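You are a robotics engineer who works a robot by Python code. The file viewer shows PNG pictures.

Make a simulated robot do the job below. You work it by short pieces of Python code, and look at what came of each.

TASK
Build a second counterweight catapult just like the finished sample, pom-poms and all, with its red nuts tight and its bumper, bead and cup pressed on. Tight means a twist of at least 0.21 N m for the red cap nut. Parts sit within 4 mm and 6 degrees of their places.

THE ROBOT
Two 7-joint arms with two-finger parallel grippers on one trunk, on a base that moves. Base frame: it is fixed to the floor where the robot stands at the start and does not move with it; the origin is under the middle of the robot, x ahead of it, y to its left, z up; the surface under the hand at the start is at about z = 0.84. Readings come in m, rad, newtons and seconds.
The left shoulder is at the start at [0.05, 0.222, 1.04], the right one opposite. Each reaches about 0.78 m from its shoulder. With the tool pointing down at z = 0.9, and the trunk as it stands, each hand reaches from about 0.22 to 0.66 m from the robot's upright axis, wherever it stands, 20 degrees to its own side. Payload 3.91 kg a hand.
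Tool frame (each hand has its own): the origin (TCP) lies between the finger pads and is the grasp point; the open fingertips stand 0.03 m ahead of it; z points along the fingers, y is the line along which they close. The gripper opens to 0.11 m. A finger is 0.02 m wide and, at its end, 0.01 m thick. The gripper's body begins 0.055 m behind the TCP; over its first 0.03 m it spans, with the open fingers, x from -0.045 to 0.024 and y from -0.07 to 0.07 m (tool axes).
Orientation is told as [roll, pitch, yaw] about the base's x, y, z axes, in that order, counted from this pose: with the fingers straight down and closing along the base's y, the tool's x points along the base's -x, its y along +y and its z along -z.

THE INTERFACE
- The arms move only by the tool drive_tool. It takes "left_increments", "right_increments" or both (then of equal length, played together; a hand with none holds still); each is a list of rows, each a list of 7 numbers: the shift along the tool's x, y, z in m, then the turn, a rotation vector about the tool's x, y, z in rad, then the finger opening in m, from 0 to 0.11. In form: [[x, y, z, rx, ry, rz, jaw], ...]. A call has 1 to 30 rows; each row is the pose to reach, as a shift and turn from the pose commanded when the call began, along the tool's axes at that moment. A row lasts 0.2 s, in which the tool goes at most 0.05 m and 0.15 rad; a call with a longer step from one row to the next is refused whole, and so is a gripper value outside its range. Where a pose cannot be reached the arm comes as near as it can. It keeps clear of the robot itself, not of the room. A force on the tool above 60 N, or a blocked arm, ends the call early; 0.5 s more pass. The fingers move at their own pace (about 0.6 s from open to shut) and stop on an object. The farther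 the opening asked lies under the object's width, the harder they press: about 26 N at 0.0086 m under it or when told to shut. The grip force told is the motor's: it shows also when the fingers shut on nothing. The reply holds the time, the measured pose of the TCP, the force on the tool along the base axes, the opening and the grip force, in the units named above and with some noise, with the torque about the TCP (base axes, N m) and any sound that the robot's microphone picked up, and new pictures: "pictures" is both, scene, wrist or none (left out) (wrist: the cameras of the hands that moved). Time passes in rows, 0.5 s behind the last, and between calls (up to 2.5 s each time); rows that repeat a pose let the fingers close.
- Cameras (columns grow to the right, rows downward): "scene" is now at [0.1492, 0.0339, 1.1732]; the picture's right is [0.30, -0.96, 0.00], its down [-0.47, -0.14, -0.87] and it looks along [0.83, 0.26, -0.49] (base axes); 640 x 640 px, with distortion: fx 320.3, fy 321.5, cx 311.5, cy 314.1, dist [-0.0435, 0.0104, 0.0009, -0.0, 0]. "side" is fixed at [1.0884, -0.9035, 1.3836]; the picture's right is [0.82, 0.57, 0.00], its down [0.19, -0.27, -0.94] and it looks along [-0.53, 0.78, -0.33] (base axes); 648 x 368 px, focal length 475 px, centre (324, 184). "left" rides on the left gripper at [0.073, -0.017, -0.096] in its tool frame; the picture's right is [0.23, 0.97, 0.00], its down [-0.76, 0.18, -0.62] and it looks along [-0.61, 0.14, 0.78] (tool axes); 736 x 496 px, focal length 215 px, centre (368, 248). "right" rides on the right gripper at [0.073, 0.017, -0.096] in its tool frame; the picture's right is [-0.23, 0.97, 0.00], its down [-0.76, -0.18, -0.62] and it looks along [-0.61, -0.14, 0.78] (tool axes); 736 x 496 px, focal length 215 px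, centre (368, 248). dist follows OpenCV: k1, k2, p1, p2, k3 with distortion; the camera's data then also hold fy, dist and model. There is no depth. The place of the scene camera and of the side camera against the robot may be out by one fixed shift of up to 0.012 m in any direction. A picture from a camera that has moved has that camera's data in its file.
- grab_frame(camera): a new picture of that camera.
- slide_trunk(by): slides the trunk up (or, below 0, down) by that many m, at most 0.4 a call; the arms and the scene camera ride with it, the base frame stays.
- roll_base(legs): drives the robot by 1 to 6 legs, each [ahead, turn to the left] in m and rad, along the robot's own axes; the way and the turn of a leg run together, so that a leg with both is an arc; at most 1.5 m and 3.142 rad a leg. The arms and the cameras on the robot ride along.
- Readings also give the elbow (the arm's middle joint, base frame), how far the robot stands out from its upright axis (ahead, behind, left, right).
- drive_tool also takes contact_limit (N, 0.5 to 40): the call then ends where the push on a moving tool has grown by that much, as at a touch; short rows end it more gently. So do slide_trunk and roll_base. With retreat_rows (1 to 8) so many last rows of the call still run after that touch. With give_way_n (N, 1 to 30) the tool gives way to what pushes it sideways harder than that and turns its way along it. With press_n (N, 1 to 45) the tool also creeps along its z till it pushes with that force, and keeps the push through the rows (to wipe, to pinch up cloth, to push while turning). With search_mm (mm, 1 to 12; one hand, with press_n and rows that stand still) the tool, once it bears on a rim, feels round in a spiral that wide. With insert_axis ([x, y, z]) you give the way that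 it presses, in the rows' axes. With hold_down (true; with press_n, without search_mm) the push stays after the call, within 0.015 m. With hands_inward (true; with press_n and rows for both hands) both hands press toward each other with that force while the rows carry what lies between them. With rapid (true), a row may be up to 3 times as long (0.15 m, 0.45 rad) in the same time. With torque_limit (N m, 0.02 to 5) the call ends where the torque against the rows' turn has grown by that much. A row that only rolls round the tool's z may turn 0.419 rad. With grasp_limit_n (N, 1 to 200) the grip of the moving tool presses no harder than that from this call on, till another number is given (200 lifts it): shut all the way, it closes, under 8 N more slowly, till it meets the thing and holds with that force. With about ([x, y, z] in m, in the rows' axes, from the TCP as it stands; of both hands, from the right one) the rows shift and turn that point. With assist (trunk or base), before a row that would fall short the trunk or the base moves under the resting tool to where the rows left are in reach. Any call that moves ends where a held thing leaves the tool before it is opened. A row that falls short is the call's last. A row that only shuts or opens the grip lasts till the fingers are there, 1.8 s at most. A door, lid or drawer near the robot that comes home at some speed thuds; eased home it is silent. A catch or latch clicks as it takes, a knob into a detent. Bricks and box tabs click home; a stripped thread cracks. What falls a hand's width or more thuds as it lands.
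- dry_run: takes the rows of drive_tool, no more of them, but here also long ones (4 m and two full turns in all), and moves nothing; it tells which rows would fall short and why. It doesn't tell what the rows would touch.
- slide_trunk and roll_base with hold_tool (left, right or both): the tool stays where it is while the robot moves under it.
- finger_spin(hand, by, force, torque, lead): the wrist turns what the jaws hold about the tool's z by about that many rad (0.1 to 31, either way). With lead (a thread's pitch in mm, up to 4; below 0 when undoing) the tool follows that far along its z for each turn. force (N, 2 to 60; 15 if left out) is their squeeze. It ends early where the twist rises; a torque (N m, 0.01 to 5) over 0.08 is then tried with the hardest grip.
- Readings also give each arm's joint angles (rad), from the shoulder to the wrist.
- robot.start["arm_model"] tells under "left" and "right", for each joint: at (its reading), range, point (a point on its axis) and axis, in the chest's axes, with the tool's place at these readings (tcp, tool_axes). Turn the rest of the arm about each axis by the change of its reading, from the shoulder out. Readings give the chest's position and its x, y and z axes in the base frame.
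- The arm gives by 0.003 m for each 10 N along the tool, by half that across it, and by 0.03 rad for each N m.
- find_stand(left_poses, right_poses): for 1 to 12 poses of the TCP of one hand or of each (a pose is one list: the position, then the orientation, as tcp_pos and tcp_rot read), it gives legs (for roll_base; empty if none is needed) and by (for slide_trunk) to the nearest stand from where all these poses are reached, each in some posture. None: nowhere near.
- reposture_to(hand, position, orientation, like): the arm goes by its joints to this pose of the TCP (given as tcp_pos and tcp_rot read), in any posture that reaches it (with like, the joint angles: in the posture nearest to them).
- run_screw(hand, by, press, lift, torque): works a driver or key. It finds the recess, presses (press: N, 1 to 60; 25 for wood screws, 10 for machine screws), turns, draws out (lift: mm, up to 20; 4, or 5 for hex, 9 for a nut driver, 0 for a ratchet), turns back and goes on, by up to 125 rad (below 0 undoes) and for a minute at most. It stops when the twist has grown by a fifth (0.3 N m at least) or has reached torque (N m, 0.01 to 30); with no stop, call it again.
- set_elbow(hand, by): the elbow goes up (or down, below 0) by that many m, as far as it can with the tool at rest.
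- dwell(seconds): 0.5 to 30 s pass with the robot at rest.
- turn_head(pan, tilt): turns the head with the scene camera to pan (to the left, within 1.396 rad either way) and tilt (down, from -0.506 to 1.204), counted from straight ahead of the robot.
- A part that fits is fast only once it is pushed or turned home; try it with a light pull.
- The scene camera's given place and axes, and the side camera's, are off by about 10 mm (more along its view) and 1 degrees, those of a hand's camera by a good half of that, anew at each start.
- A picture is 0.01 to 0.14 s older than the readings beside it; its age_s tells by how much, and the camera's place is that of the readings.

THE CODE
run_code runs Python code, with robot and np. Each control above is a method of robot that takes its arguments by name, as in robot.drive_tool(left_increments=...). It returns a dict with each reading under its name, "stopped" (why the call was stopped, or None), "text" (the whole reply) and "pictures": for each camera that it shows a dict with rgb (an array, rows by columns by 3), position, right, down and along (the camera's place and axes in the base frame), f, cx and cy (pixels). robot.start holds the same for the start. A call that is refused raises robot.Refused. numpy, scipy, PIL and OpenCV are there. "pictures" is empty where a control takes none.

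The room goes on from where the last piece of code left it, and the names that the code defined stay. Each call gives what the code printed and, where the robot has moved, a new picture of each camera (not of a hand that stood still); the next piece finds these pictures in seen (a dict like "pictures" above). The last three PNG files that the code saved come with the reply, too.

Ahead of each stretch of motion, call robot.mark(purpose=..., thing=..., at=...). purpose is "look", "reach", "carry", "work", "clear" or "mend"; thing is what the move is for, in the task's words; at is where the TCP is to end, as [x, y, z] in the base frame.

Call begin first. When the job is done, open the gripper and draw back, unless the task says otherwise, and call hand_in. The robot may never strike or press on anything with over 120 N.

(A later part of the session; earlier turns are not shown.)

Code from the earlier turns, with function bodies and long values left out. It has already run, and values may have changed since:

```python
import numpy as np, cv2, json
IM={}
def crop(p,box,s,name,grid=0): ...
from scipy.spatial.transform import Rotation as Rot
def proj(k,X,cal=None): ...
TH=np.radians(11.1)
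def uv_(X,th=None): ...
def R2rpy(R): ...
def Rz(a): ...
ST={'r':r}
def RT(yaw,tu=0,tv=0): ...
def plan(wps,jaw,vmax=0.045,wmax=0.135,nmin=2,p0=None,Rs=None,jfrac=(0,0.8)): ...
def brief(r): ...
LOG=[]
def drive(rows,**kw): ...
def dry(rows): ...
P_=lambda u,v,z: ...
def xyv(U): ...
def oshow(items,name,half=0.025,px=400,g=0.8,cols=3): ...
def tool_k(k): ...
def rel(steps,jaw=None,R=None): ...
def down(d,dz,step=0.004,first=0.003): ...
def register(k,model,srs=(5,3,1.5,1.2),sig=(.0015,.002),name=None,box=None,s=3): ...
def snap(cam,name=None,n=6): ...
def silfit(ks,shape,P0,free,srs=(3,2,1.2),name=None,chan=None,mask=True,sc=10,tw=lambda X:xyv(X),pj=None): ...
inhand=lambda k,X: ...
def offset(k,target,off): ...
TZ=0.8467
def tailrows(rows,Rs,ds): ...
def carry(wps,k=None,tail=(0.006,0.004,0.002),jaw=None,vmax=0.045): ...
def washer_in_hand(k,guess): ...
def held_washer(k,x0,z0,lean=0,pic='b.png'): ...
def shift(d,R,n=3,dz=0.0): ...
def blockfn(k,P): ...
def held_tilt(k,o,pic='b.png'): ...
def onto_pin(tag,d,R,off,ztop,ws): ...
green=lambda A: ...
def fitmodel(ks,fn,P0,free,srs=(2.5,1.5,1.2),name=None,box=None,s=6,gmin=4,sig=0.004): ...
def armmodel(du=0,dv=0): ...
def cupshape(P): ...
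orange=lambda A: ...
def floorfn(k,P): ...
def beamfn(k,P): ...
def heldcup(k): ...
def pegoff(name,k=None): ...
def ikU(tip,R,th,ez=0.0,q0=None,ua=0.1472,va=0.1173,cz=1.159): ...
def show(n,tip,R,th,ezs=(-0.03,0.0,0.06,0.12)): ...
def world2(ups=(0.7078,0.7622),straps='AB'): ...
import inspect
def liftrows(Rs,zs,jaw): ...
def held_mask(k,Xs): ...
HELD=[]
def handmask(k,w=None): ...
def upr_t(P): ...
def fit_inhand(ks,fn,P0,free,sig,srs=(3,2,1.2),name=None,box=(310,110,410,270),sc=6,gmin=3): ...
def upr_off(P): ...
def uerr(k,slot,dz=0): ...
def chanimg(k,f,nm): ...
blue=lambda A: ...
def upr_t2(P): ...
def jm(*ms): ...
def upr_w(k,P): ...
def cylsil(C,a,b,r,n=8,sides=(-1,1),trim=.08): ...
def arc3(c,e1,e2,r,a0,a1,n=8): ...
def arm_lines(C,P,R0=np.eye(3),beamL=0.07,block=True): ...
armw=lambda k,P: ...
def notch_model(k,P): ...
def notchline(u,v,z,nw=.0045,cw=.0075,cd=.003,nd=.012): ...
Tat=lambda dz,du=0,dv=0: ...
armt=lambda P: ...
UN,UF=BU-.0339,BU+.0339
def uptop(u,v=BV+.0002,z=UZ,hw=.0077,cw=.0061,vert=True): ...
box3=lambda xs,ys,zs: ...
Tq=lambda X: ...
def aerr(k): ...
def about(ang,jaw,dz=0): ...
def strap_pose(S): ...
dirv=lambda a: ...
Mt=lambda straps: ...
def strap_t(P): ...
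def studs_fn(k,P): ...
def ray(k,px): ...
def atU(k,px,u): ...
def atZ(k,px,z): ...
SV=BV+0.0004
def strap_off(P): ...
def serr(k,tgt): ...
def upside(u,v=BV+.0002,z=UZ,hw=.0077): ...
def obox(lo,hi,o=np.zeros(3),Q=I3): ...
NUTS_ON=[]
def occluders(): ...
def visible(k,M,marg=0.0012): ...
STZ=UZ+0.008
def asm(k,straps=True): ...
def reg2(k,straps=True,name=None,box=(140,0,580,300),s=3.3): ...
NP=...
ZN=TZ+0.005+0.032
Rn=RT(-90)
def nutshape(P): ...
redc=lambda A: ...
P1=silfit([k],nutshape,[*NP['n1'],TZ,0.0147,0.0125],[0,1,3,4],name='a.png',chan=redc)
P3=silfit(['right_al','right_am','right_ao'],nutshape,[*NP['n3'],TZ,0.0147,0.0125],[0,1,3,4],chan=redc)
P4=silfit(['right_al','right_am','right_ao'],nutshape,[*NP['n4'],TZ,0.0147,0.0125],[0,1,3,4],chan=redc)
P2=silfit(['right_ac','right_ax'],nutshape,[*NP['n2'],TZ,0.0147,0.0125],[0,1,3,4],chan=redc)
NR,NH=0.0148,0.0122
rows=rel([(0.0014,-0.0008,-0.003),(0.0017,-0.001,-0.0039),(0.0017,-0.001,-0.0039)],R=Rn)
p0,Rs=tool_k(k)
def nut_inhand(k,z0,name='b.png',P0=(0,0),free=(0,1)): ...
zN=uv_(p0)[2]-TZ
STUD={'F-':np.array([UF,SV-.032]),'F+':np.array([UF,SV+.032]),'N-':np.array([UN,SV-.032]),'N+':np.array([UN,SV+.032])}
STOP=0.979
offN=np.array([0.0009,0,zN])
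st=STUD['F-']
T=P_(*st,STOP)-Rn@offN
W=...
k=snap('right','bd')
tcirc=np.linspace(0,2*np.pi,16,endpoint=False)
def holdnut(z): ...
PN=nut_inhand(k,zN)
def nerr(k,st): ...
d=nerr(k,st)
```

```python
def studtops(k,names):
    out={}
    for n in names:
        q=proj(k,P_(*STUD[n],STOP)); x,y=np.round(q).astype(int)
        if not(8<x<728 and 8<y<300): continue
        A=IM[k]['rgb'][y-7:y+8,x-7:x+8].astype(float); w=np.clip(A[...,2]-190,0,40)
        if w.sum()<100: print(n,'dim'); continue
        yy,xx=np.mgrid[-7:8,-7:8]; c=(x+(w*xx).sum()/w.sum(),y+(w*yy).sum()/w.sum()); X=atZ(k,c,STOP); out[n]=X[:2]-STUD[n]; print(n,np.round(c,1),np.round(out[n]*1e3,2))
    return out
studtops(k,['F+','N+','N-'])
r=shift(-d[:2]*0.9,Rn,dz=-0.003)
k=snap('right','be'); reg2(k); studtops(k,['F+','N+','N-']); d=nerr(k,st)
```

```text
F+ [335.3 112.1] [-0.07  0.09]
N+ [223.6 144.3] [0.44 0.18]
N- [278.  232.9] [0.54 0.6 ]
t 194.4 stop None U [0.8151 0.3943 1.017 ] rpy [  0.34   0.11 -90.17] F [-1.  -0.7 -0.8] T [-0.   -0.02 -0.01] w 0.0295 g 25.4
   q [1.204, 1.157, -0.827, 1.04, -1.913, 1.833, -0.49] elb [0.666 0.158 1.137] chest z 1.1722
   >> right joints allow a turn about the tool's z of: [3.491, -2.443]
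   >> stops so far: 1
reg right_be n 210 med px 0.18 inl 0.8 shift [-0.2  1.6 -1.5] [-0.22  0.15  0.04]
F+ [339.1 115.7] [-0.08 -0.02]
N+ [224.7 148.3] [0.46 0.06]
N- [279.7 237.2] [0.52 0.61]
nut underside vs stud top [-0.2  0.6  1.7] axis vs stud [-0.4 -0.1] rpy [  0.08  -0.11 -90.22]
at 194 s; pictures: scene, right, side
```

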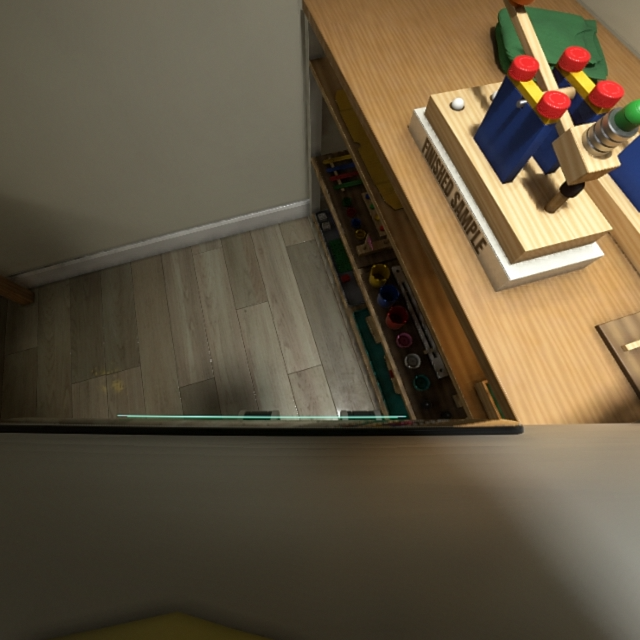

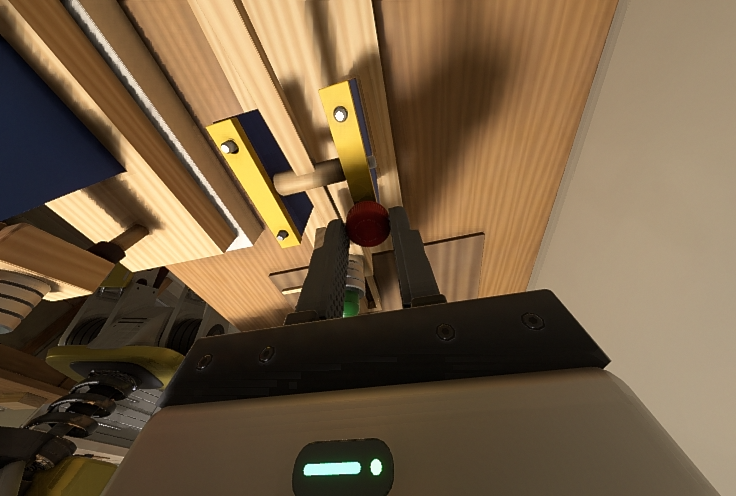

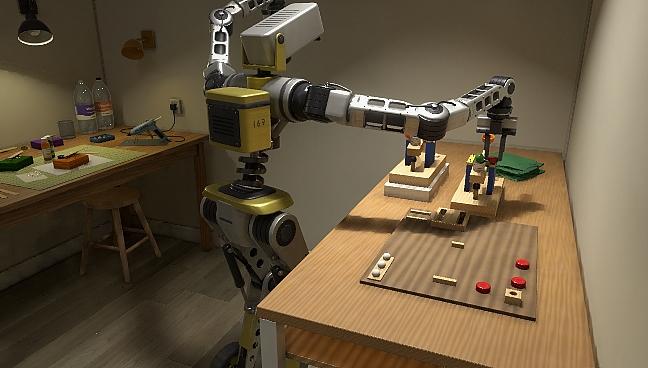

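```python
r=drive(rel(down((0.0001,-0.0003),0.012,step=0.0025,first=0.0015),R=Rn),contact_limit=4)
k=snap('right','bf'); HELD[:]=[]; PN=nut_inhand(k,zN); holdnut(zN); reg2(k); studtops(k,['F+','N+','N-']); d=nerr(k,st)
ks=snap('side','bf',6); crop(IM[ks],(455,135,515,185),16,'c.png')
```

```text
t 195.9 stop stopped in row 5 (right hand): the force on the tool changed by as much as was asked; the commanded pose now lies on the row's line, as far along as the tool got U [0.8152 0.3942 1.013 ] rpy [  0.34   0.23 -90.17] F [0.4 0.5 0.5] T [ 0.04 -0.01  0.02] w 0.0295 g 25.6
   q [1.192, 1.161, -0.827, 1.044, -1.909, 1.822, -0.489] elb [0.665 0.157 1.134] chest z 1.1721
   >> right joints allow a turn about the tool's z of: [3.491, -2.443]
   >> stops so far: 1
   >> stopped in row 5 (right hand): the force on the tool changed by as much as was asked; the commanded pose now lies on the row's line, as far along as the tool got
sil [ 0.0008  0.0001 -0.0361  0.0148  0.0122] med 0.18 n 25
reg right_bf n 207 med px 0.22 inl 0.74 shift [ 1.8  1.6 -2.7] [-0.21  0.35  0.13]
F+ [338.  117.5] [-0.2  0. ]
N+ [220.9 150.6] [0.48 0.11]
N- [277.6 240.6] [0.46 0.89]
nut underside vs stud top [-0.1  0.9 -2.6] axis vs stud [-0.2  0.1] rpy [ -0.01   0.02 -90.19]
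at 196 s; pictures: scene, right, side, b.png, c.png
```

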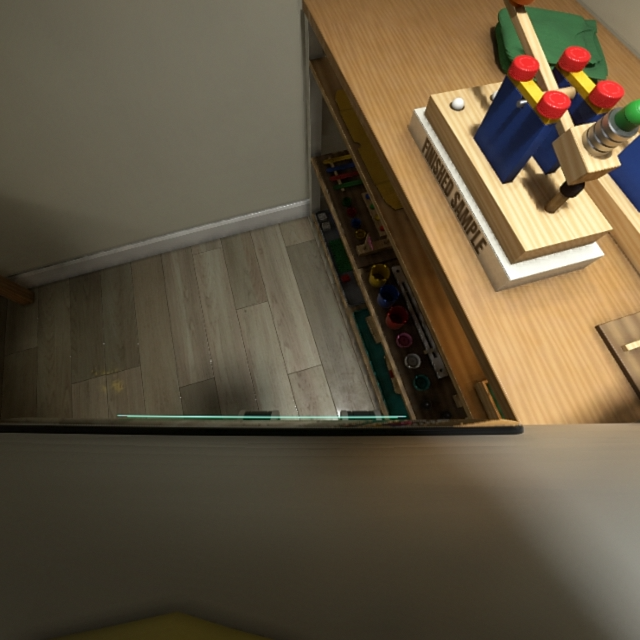

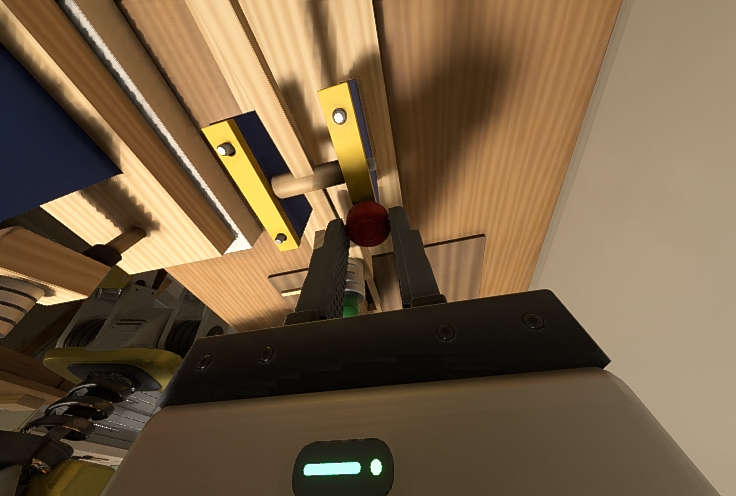

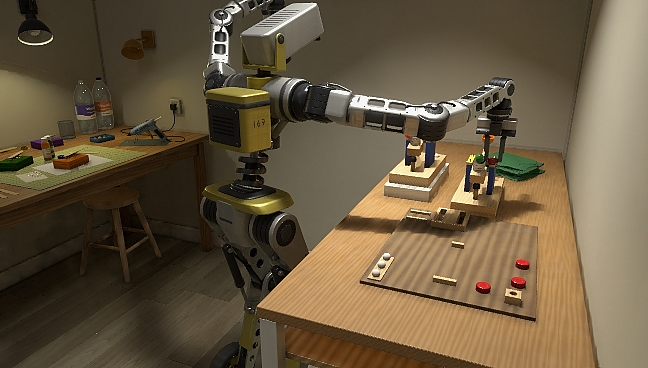

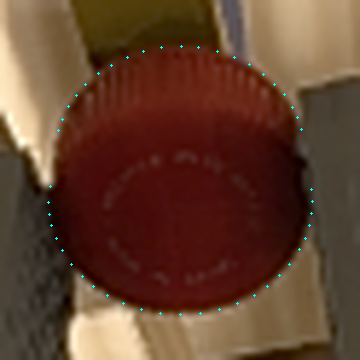

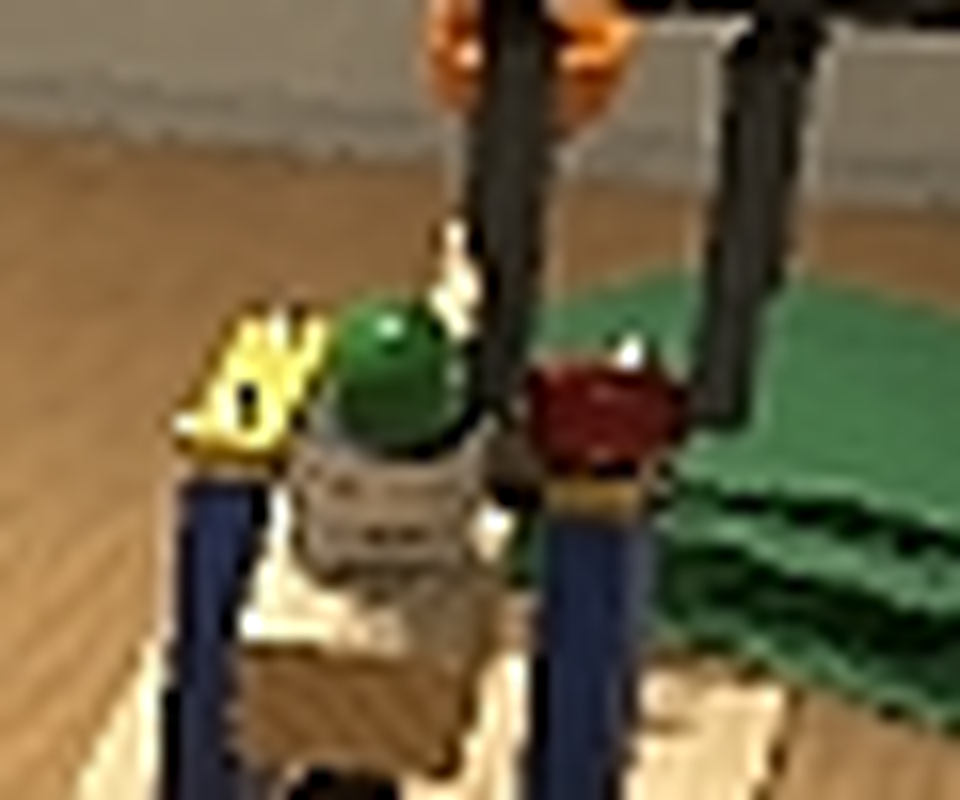

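```python
robot.mark(purpose="work",thing="red nut",at=list(map(float,P_(*st,STZ+zN))))
angs=np.cumsum([0.15]+[0.32]*9+[0.11]); print(angs)
rows=[[0,0,0,0,0,float(a),0.0] for a in angs]
d_=dry(rows)
r=drive(rows,press_n=3,torque_limit=0.13)
k=snap('right','bg'); HELD[:]=[]; PN=nut_inhand(k,zN); holdnut(zN); reg2(k,name='a.png'); studtops(k,['F+','N+','N-']); d=nerr(k,st)
```

```text
[0.15 0.47 0.79 1.11 1.43 1.75 2.07 2.39 2.71 3.03 3.14]
dry: 11 every row is in reach
t 198.5 stop None U [0.8153 0.3942 1.0126] rpy [-0.23 -0.17 89.63] F [-0.2  1.1  4.4] T [0.05 0.05 0.02] w 0.0295 g 26.1
   q [1.091, 1.108, -0.618, 1.038, -2.035, 1.883, 2.621] elb [0.66  0.162 1.12 ] chest z 1.173
   >> right joints allow a turn about the tool's z of: [0.349, -5.585]
   >> stops so far: 1
sil [ 0.0008  0.0002 -0.0361  0.0148  0.0122] med 0.18 n 27
reg right_bg n 161 med px 0.19 inl 0.83 shift [ 1.  -1.3 -2.5] [-0.11 -0.    0.63]
F+ dim
N+ dim
N- dim
nut underside vs stud top [-0.9 -2.3 -3.5] axis vs stud [-0.7 -1.6] rpy [-0.3  -0.02 90.39]
at 198 s; pictures: scene, right, side, b.png, a.png
```

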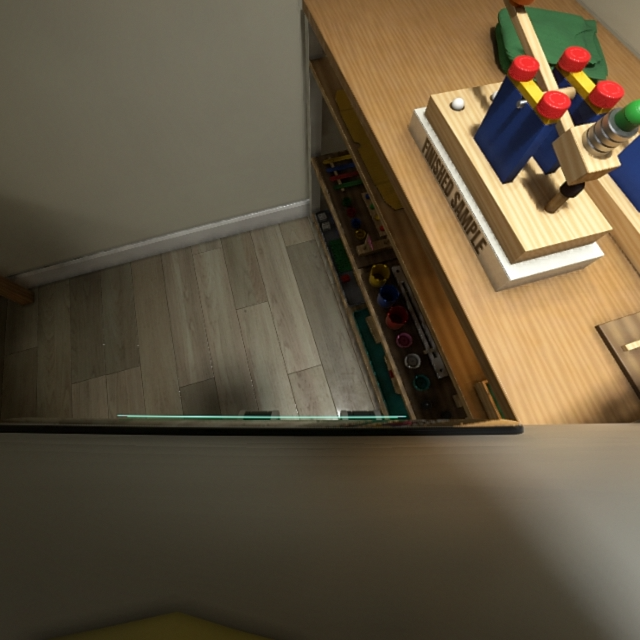

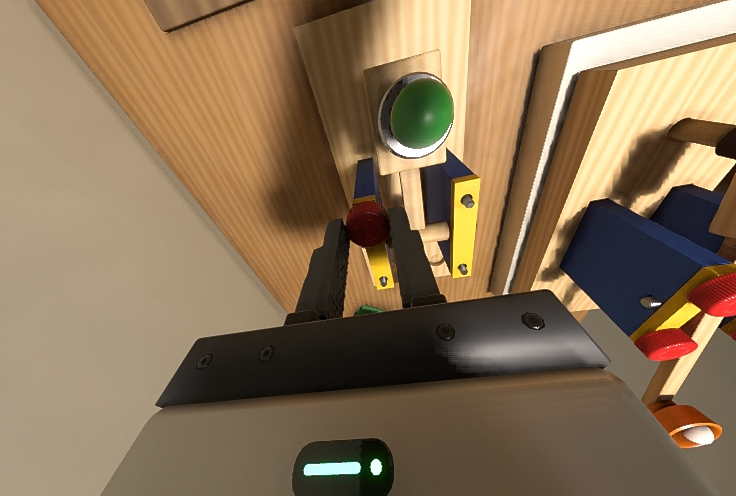

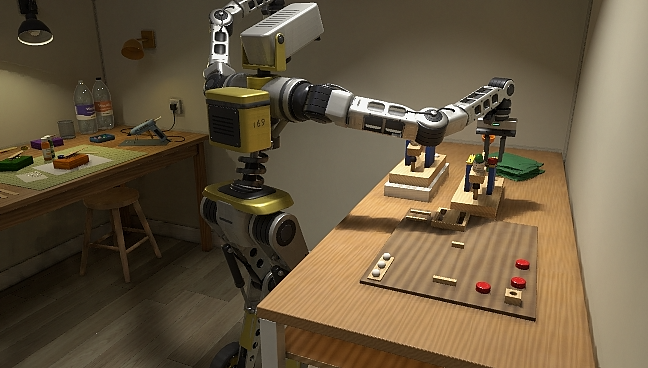

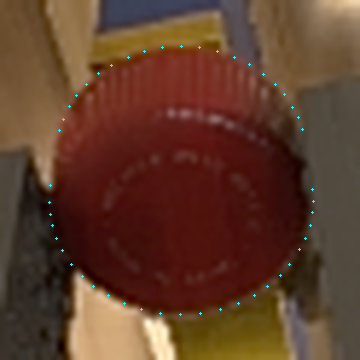

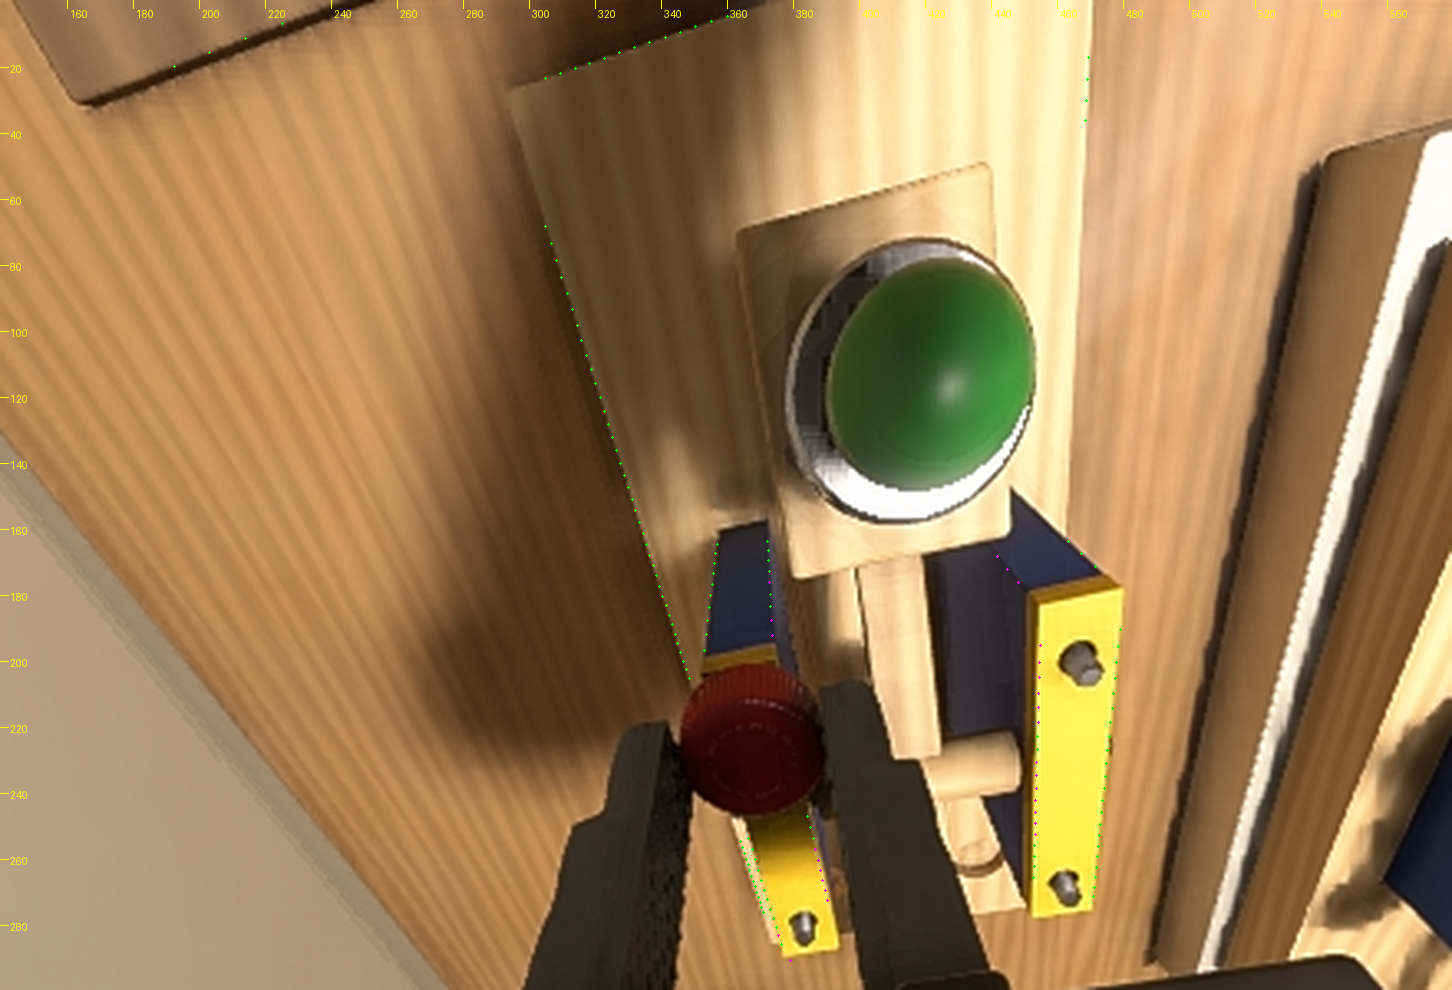

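```python
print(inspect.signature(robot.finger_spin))
r=robot.finger_spin(hand="right",by=12.5,force=15,torque=0.28,lead=1.25); ST['r']=r; ST['jaw']=r['right_gripper_width']; LOG.append(r); brief(r)
k=snap('right','bh'); HELD[:]=[]; NUTS_ON[:]=[tuple(STUD['F-'])]; reg2(k,name='a.png')
p,R=tool_k(k); print('tool',uv_(p),np.degrees(R2rpy(Rz(-TH)@R)))
Pn=silfit([k],nutshape,[*st,STZ,NR,NH],[0,1],name='b.png',chan=redc)
ks=snap('side','bh',6); crop(IM[ks],(455,135,515,185),16,'c.png')
```

```text
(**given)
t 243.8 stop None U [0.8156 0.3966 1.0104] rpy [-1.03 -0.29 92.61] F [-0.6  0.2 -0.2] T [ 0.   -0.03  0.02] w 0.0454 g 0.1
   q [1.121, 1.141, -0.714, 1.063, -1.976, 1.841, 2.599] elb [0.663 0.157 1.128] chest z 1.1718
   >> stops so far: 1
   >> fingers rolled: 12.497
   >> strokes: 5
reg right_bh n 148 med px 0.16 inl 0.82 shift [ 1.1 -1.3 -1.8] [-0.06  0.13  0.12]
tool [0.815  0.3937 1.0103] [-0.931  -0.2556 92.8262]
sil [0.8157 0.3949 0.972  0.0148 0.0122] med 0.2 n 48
at 244 s; pictures: scene, right, side, a.png, b.png, c.png
```

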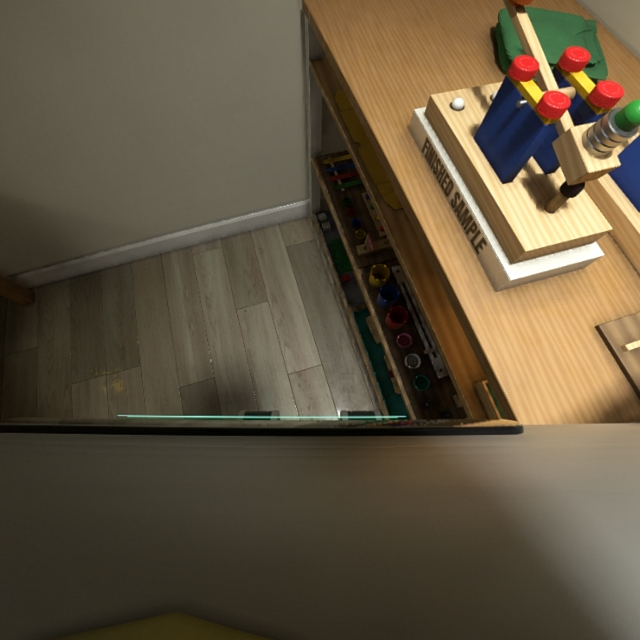

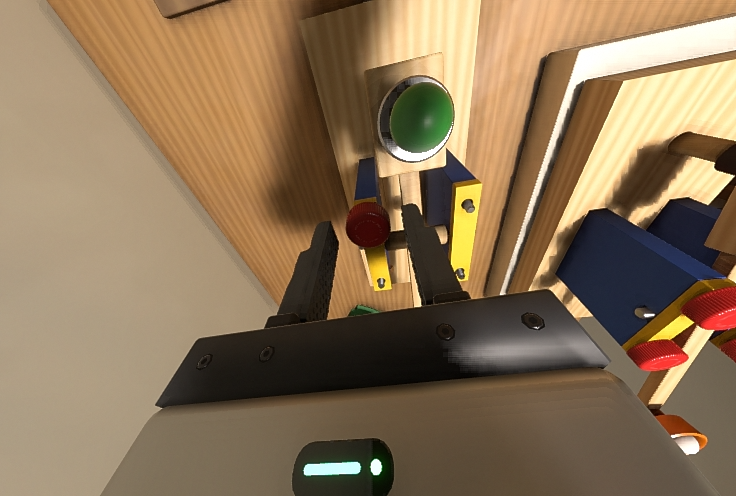

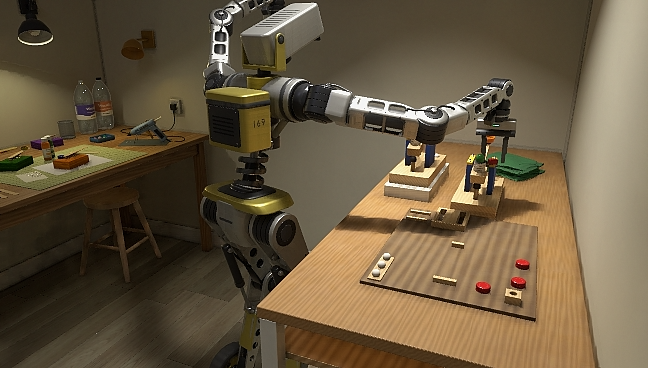

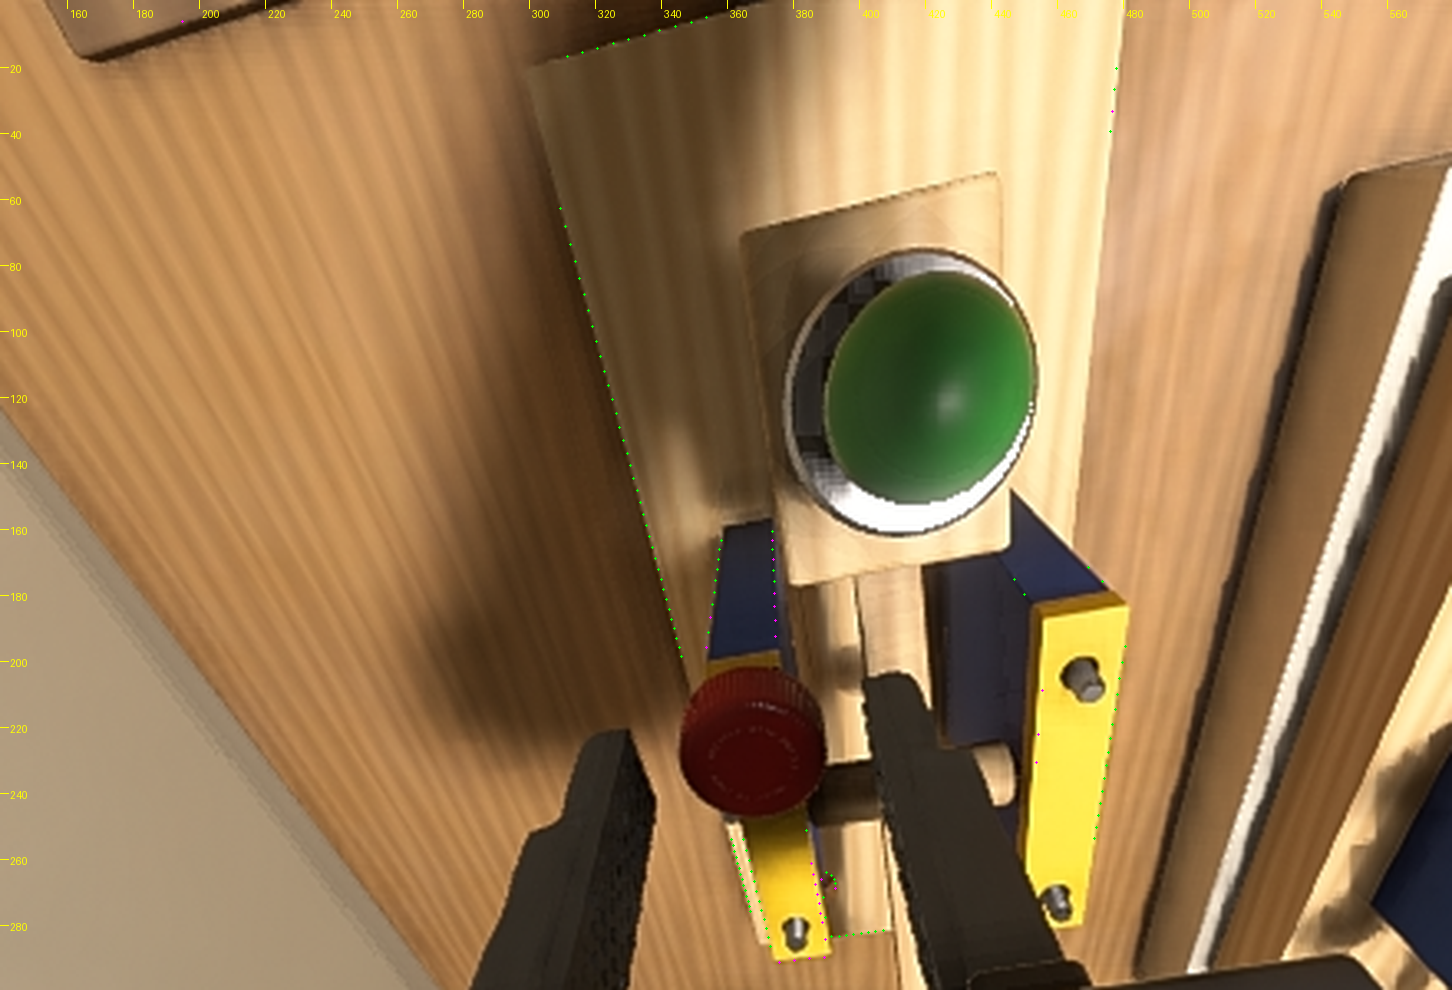

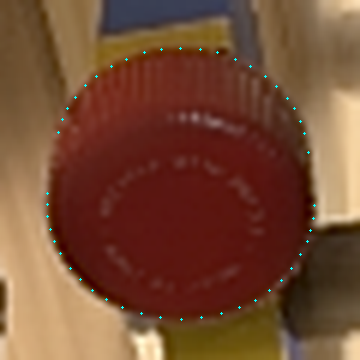

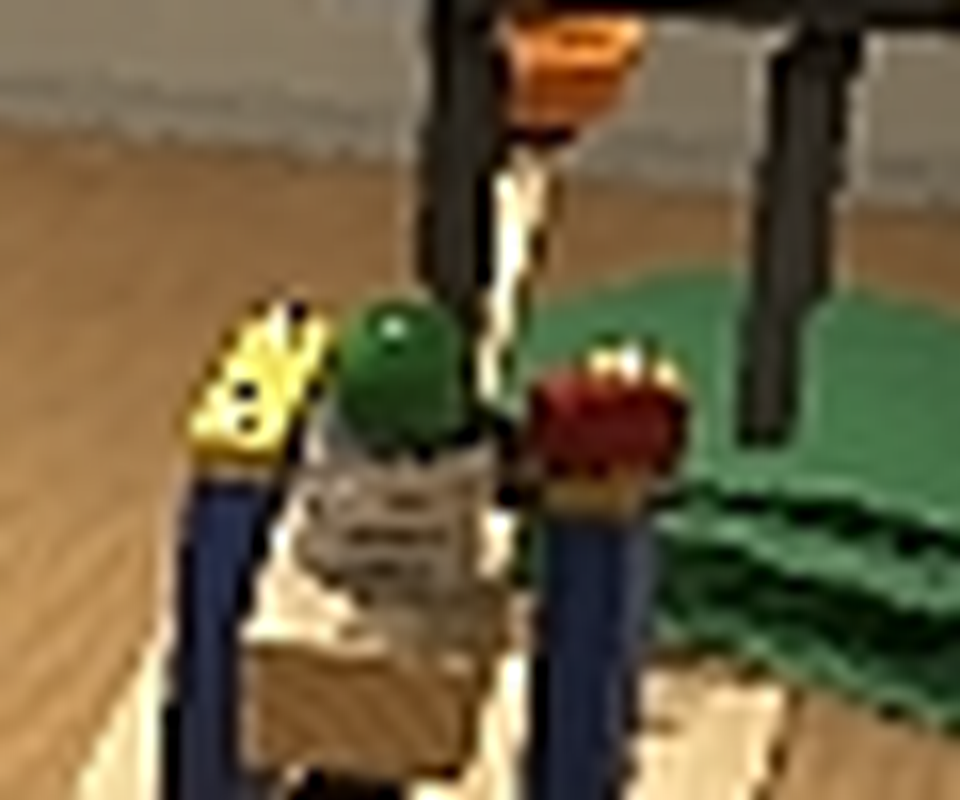

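```python
r=robot.finger_spin(hand="right",by=12.5,force=15,torque=0.28,lead=1.0); ST['r']=r; ST['jaw']=r['right_gripper_width']; LOG.append(r); brief(r)
k=snap('right','bi'); reg2(k,name='a.png')
p,R=tool_k(k); print('tool',uv_(p),np.degrees(R2rpy(Rz(-TH)@R)))
Pn=silfit([k],nutshape,[*st,STZ,NR,NH],[0,1],name='b.png',chan=redc)
ks=snap('side','bi',6); crop(IM[ks],(455,135,515,185),16,'c.png')
```

```text
t 294.6 stop the twist at the wrist rose to the torque asked for U [0.8137 0.3941 1.0079] rpy [  0.69   0.57 -92.57] F [-0.4  0.3 -0.9] T [-0.   -0.02  0.03] w 0.0458 g 0.0
   q [1.213, 1.185, -0.901, 1.066, -1.862, 1.784, -0.429] elb [0.668 0.149 1.138] chest z 1.1718
   >> stops so far: 1
   >> fingers rolled: 9.477
   >> strokes: 6
   >> stopped: the twist at the wrist rose to the torque asked for
reg right_bi n 165 med px 0.17 inl 0.79 shift [ 0.   2.1 -1.8] [-0.22  0.21  0.14]
tool [0.8144 0.3945 1.0083] [  0.3656   0.2159 -92.4753]
sil [0.8147 0.3955 0.972  0.0148 0.0122] med 0.09 n 46
at 295 s; pictures: scene, right, side, a.png, b.png, c.png
```

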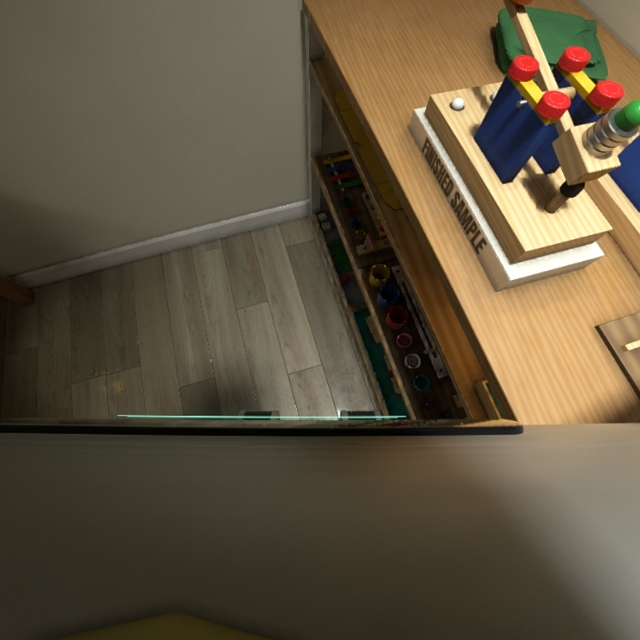

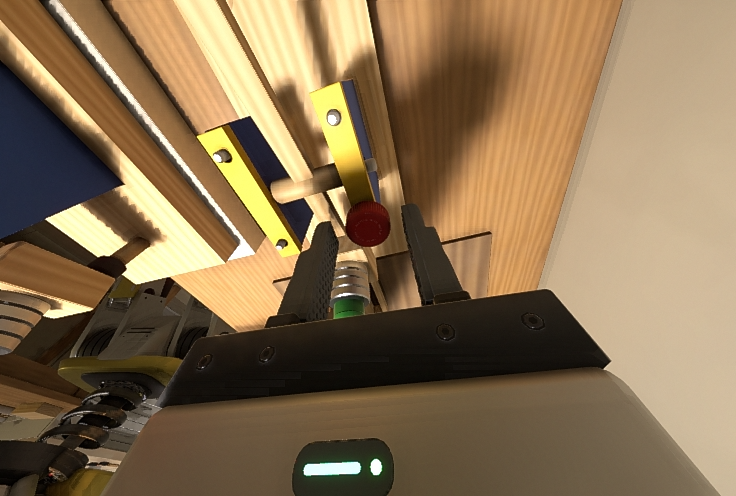

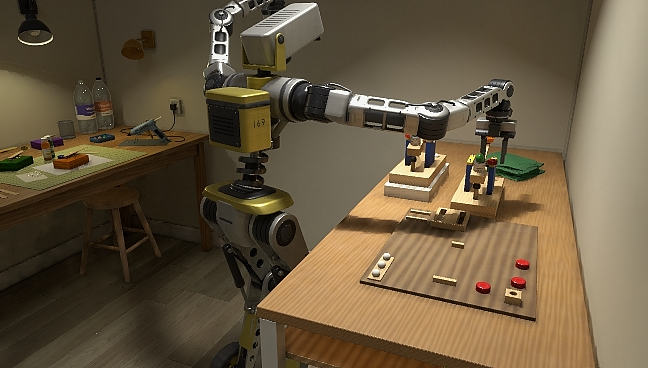

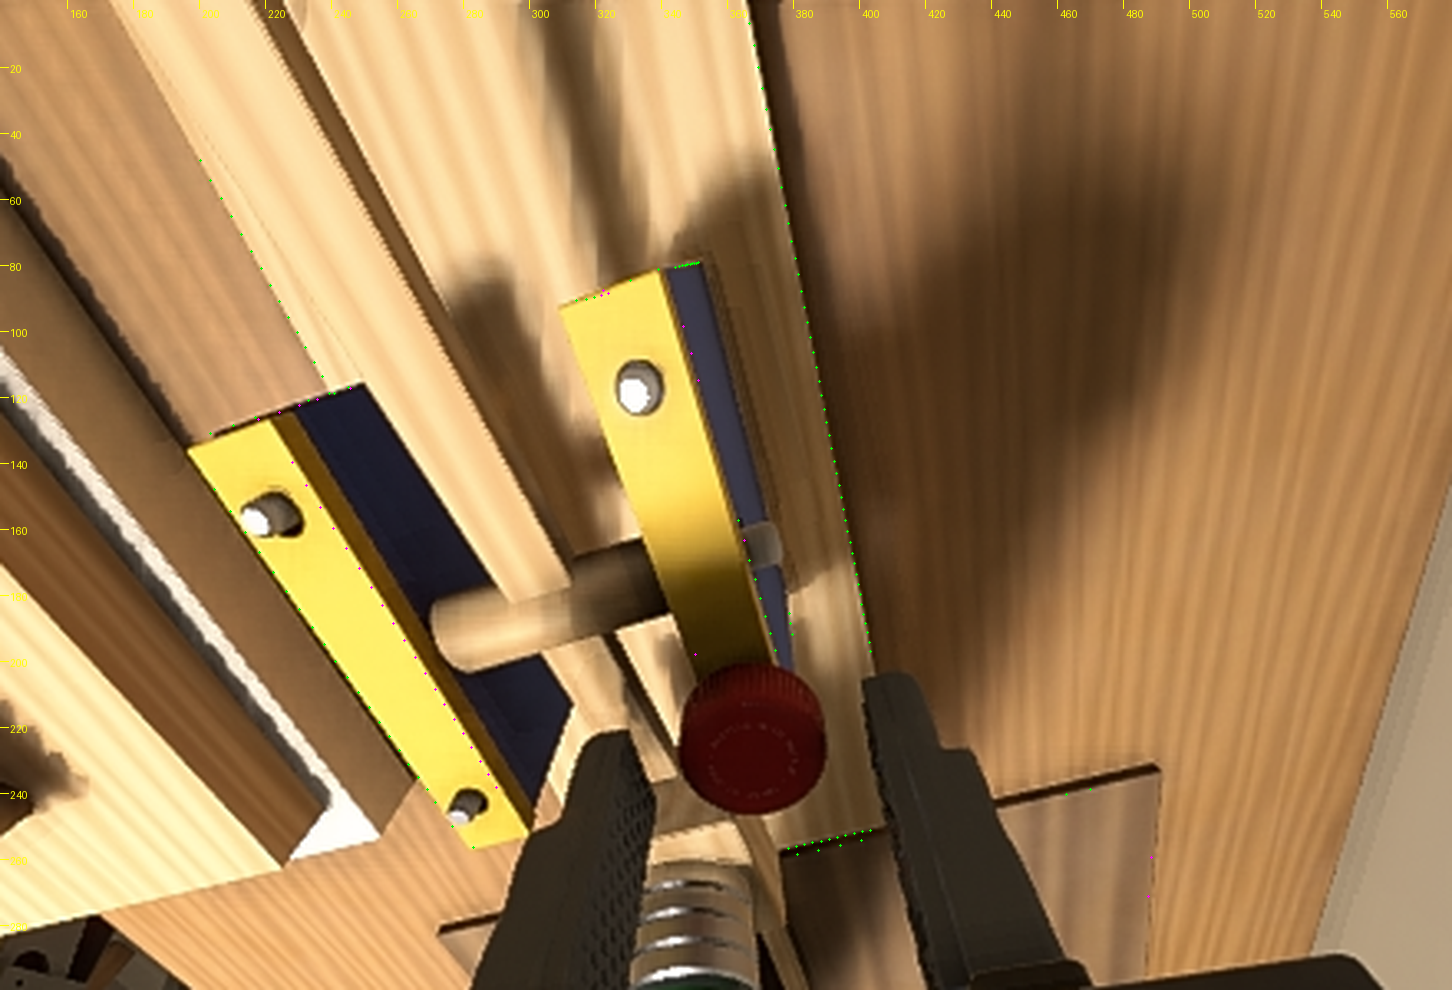

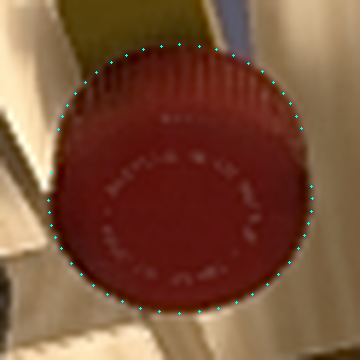

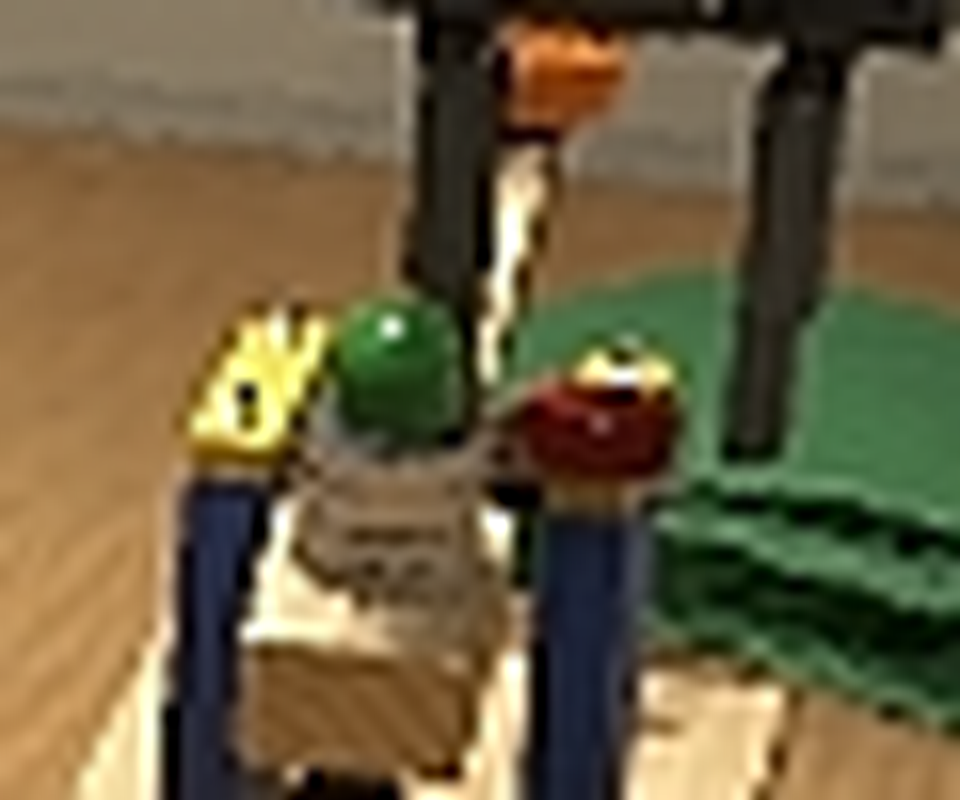

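```python
for px in [(541,189),(601,200),(578,229),(535,238),(531,203)]: print(np.round(atZ('right_am',px,0.8467+0.012),4),np.round(atZ('right_am',px,0.8467+0.018),4))
ZN=TZ+0.006+0.032
p0,Rs=tool_k(k)
def nutpath(n,R,p0,Rs,hov=0.004):
    tip=P_(*NP[n],TZ+0.006+hov); T=tip-0.032*R[:,2]
    Rm=Rs@Rot.from_rotvec(0.5*Rot.from_matrix(Rs.T@R).as_rotvec()).as_matrix()
    U=uv_(T); U0_=uv_(p0)
    return [(p0+[0,0,0.032],Rs),(P_(U0_[0]+0.018,U0_[1]-0.045,1.062),Rs),(P_((U0_[0]+U[0])/2+0.005,(U0_[1]+U[1])/2,1.03),Rm),(T+xyv((-0.004,0.02,0.075)),R),(T+[0,0,0.03],R),(T,R)]
for n in ['n4','n2','n3']:
    for yaw in (-90,):
        rows=plan(nutpath(n,RT(yaw),p0,Rs,0),0.046,p0=p0,Rs=Rs); print(n,yaw); d_=dry(rows)
        show(n,(*NP[n],TZ+0.008),RT(yaw),74)
```

```text
[ 0.8926 -0.1506  0.8587] [ 0.8874 -0.145   0.8647]
[ 0.9397 -0.1715  0.8587] [ 0.932  -0.1648  0.8647]
[ 0.9395 -0.2015  0.8587] [ 0.9319 -0.1932  0.8647]
[ 0.9082 -0.2044  0.8587] [ 0.9022 -0.196   0.8647]
[ 0.8904 -0.162   0.8587] [ 0.8853 -0.1558  0.8647]
n4 -90
dry: 18 every row is in reach
n4       74 ['0.39/2', '0.44/2', '0.24/3', '0.24/3'] d 0.556 [ 0.73  1.89 -2.32  0.79 -0.    1.02 -2.06]
n2 -90
dry: 15 every row is in reach
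n2       74 ['0.30/3', '0.49/4', '0.50/4', '0.51/4'] d 0.575 [-0.53  1.71 -1.04  0.54  0.    1.15 -1.78]
n3 -90
dry: 17 right hand would fall short: row 15, 16, 17 (row 15: the arm is stretched; short by 0.017 m and 0.0 rad; no clear posture reaches the last pose from here; it does with the tool turned by [0.105, -0.506, 0.0] rad about the base axes; with assist the robot looks for a place from which the rows are in reach)
n3       74 ['X', 'X', 'X', 'X'] d 0.586 [ 2.15  1.69 -3.49  0.17 -0.23  1.32 -1.9 ]
at 295 s; pictures: scene, side
```

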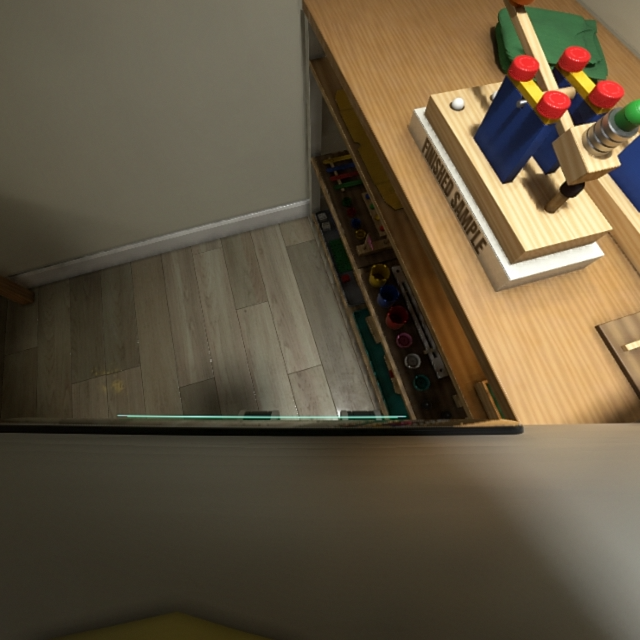

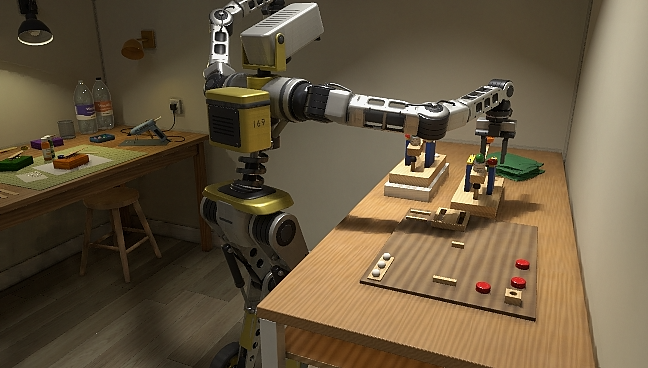

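```python
Rn=RT(-90)
robot.mark(purpose="reach",thing="second red nut",at=list(map(float,P_(*NP['n2'],ZN))))
ST['jaw']=0.046
rows=plan(nutpath('n2',Rn,p0,Rs),0.046,p0=p0,Rs=Rs)
for row in rows: print(np.round(uv_(p0+Rs@np.array(row[:3])),4))
d_=dry(rows); assert 'every row is in reach' in d_['text']
r=drive(rows)
k=snap('right','bj'); HELD[:]=[]
register(k,Mt([]),sig=(.002,.003),name='a.png',box=(0,0,700,330),s=2)
Pn=silfit([k],nutshape,[*NP['n2'],TZ,NR,NH],[0,1],name='b.png',chan=redc)
d=offset(k,(*Pn[:2],ZN),np.zeros(3))
```

```text
[0.8144 0.3945 1.0224]
[0.8177 0.3865 1.0505]
[0.8326 0.349  1.062 ]
[0.8455 0.3088 1.0586]
[0.8569 0.2688 1.0506]
[0.8677 0.2291 1.0404]
[0.8784 0.1895 1.0298]
[0.8896 0.1498 1.0203]
[0.9007 0.1101 1.0105]
[0.9116 0.0708 0.9989]
[0.9216 0.0329 0.9831]
[0.9292 0.0006 0.9573]
[ 0.9321 -0.0139  0.9226]
[ 0.9321 -0.0141  0.8986]
[ 0.9321 -0.0141  0.8887]
dry: 15 every row is in reach
t 298.1 stop None U [ 0.9312 -0.0146  0.8871] rpy [  0.17   0.34 -90.45] F [0.9 0.2 0.2] T [0.04 0.02 0.03] w 0.0458 g 0.0
   q [1.175, 1.658, -2.119, 0.492, -0.672, 1.208, -1.621] elb [0.658 0.012 1.168] chest z 1.171
   >> right joints allow a turn about the tool's z of: [4.538, -1.396]
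   >> stops so far: 1
reg right_bj n 20 med px 0.2 inl 0.75 shift [-1.1 -0.   0.1] [-0.02  0.03  0.05]
sil [ 0.9305 -0.0145  0.8467  0.0148  0.0122] med 0.22 n 48
offset mm [-1.5 -0.6  2.1] rpy [  0.12   0.34 -90.47]
at 298 s; pictures: scene, right, side, a.png, b.png
```

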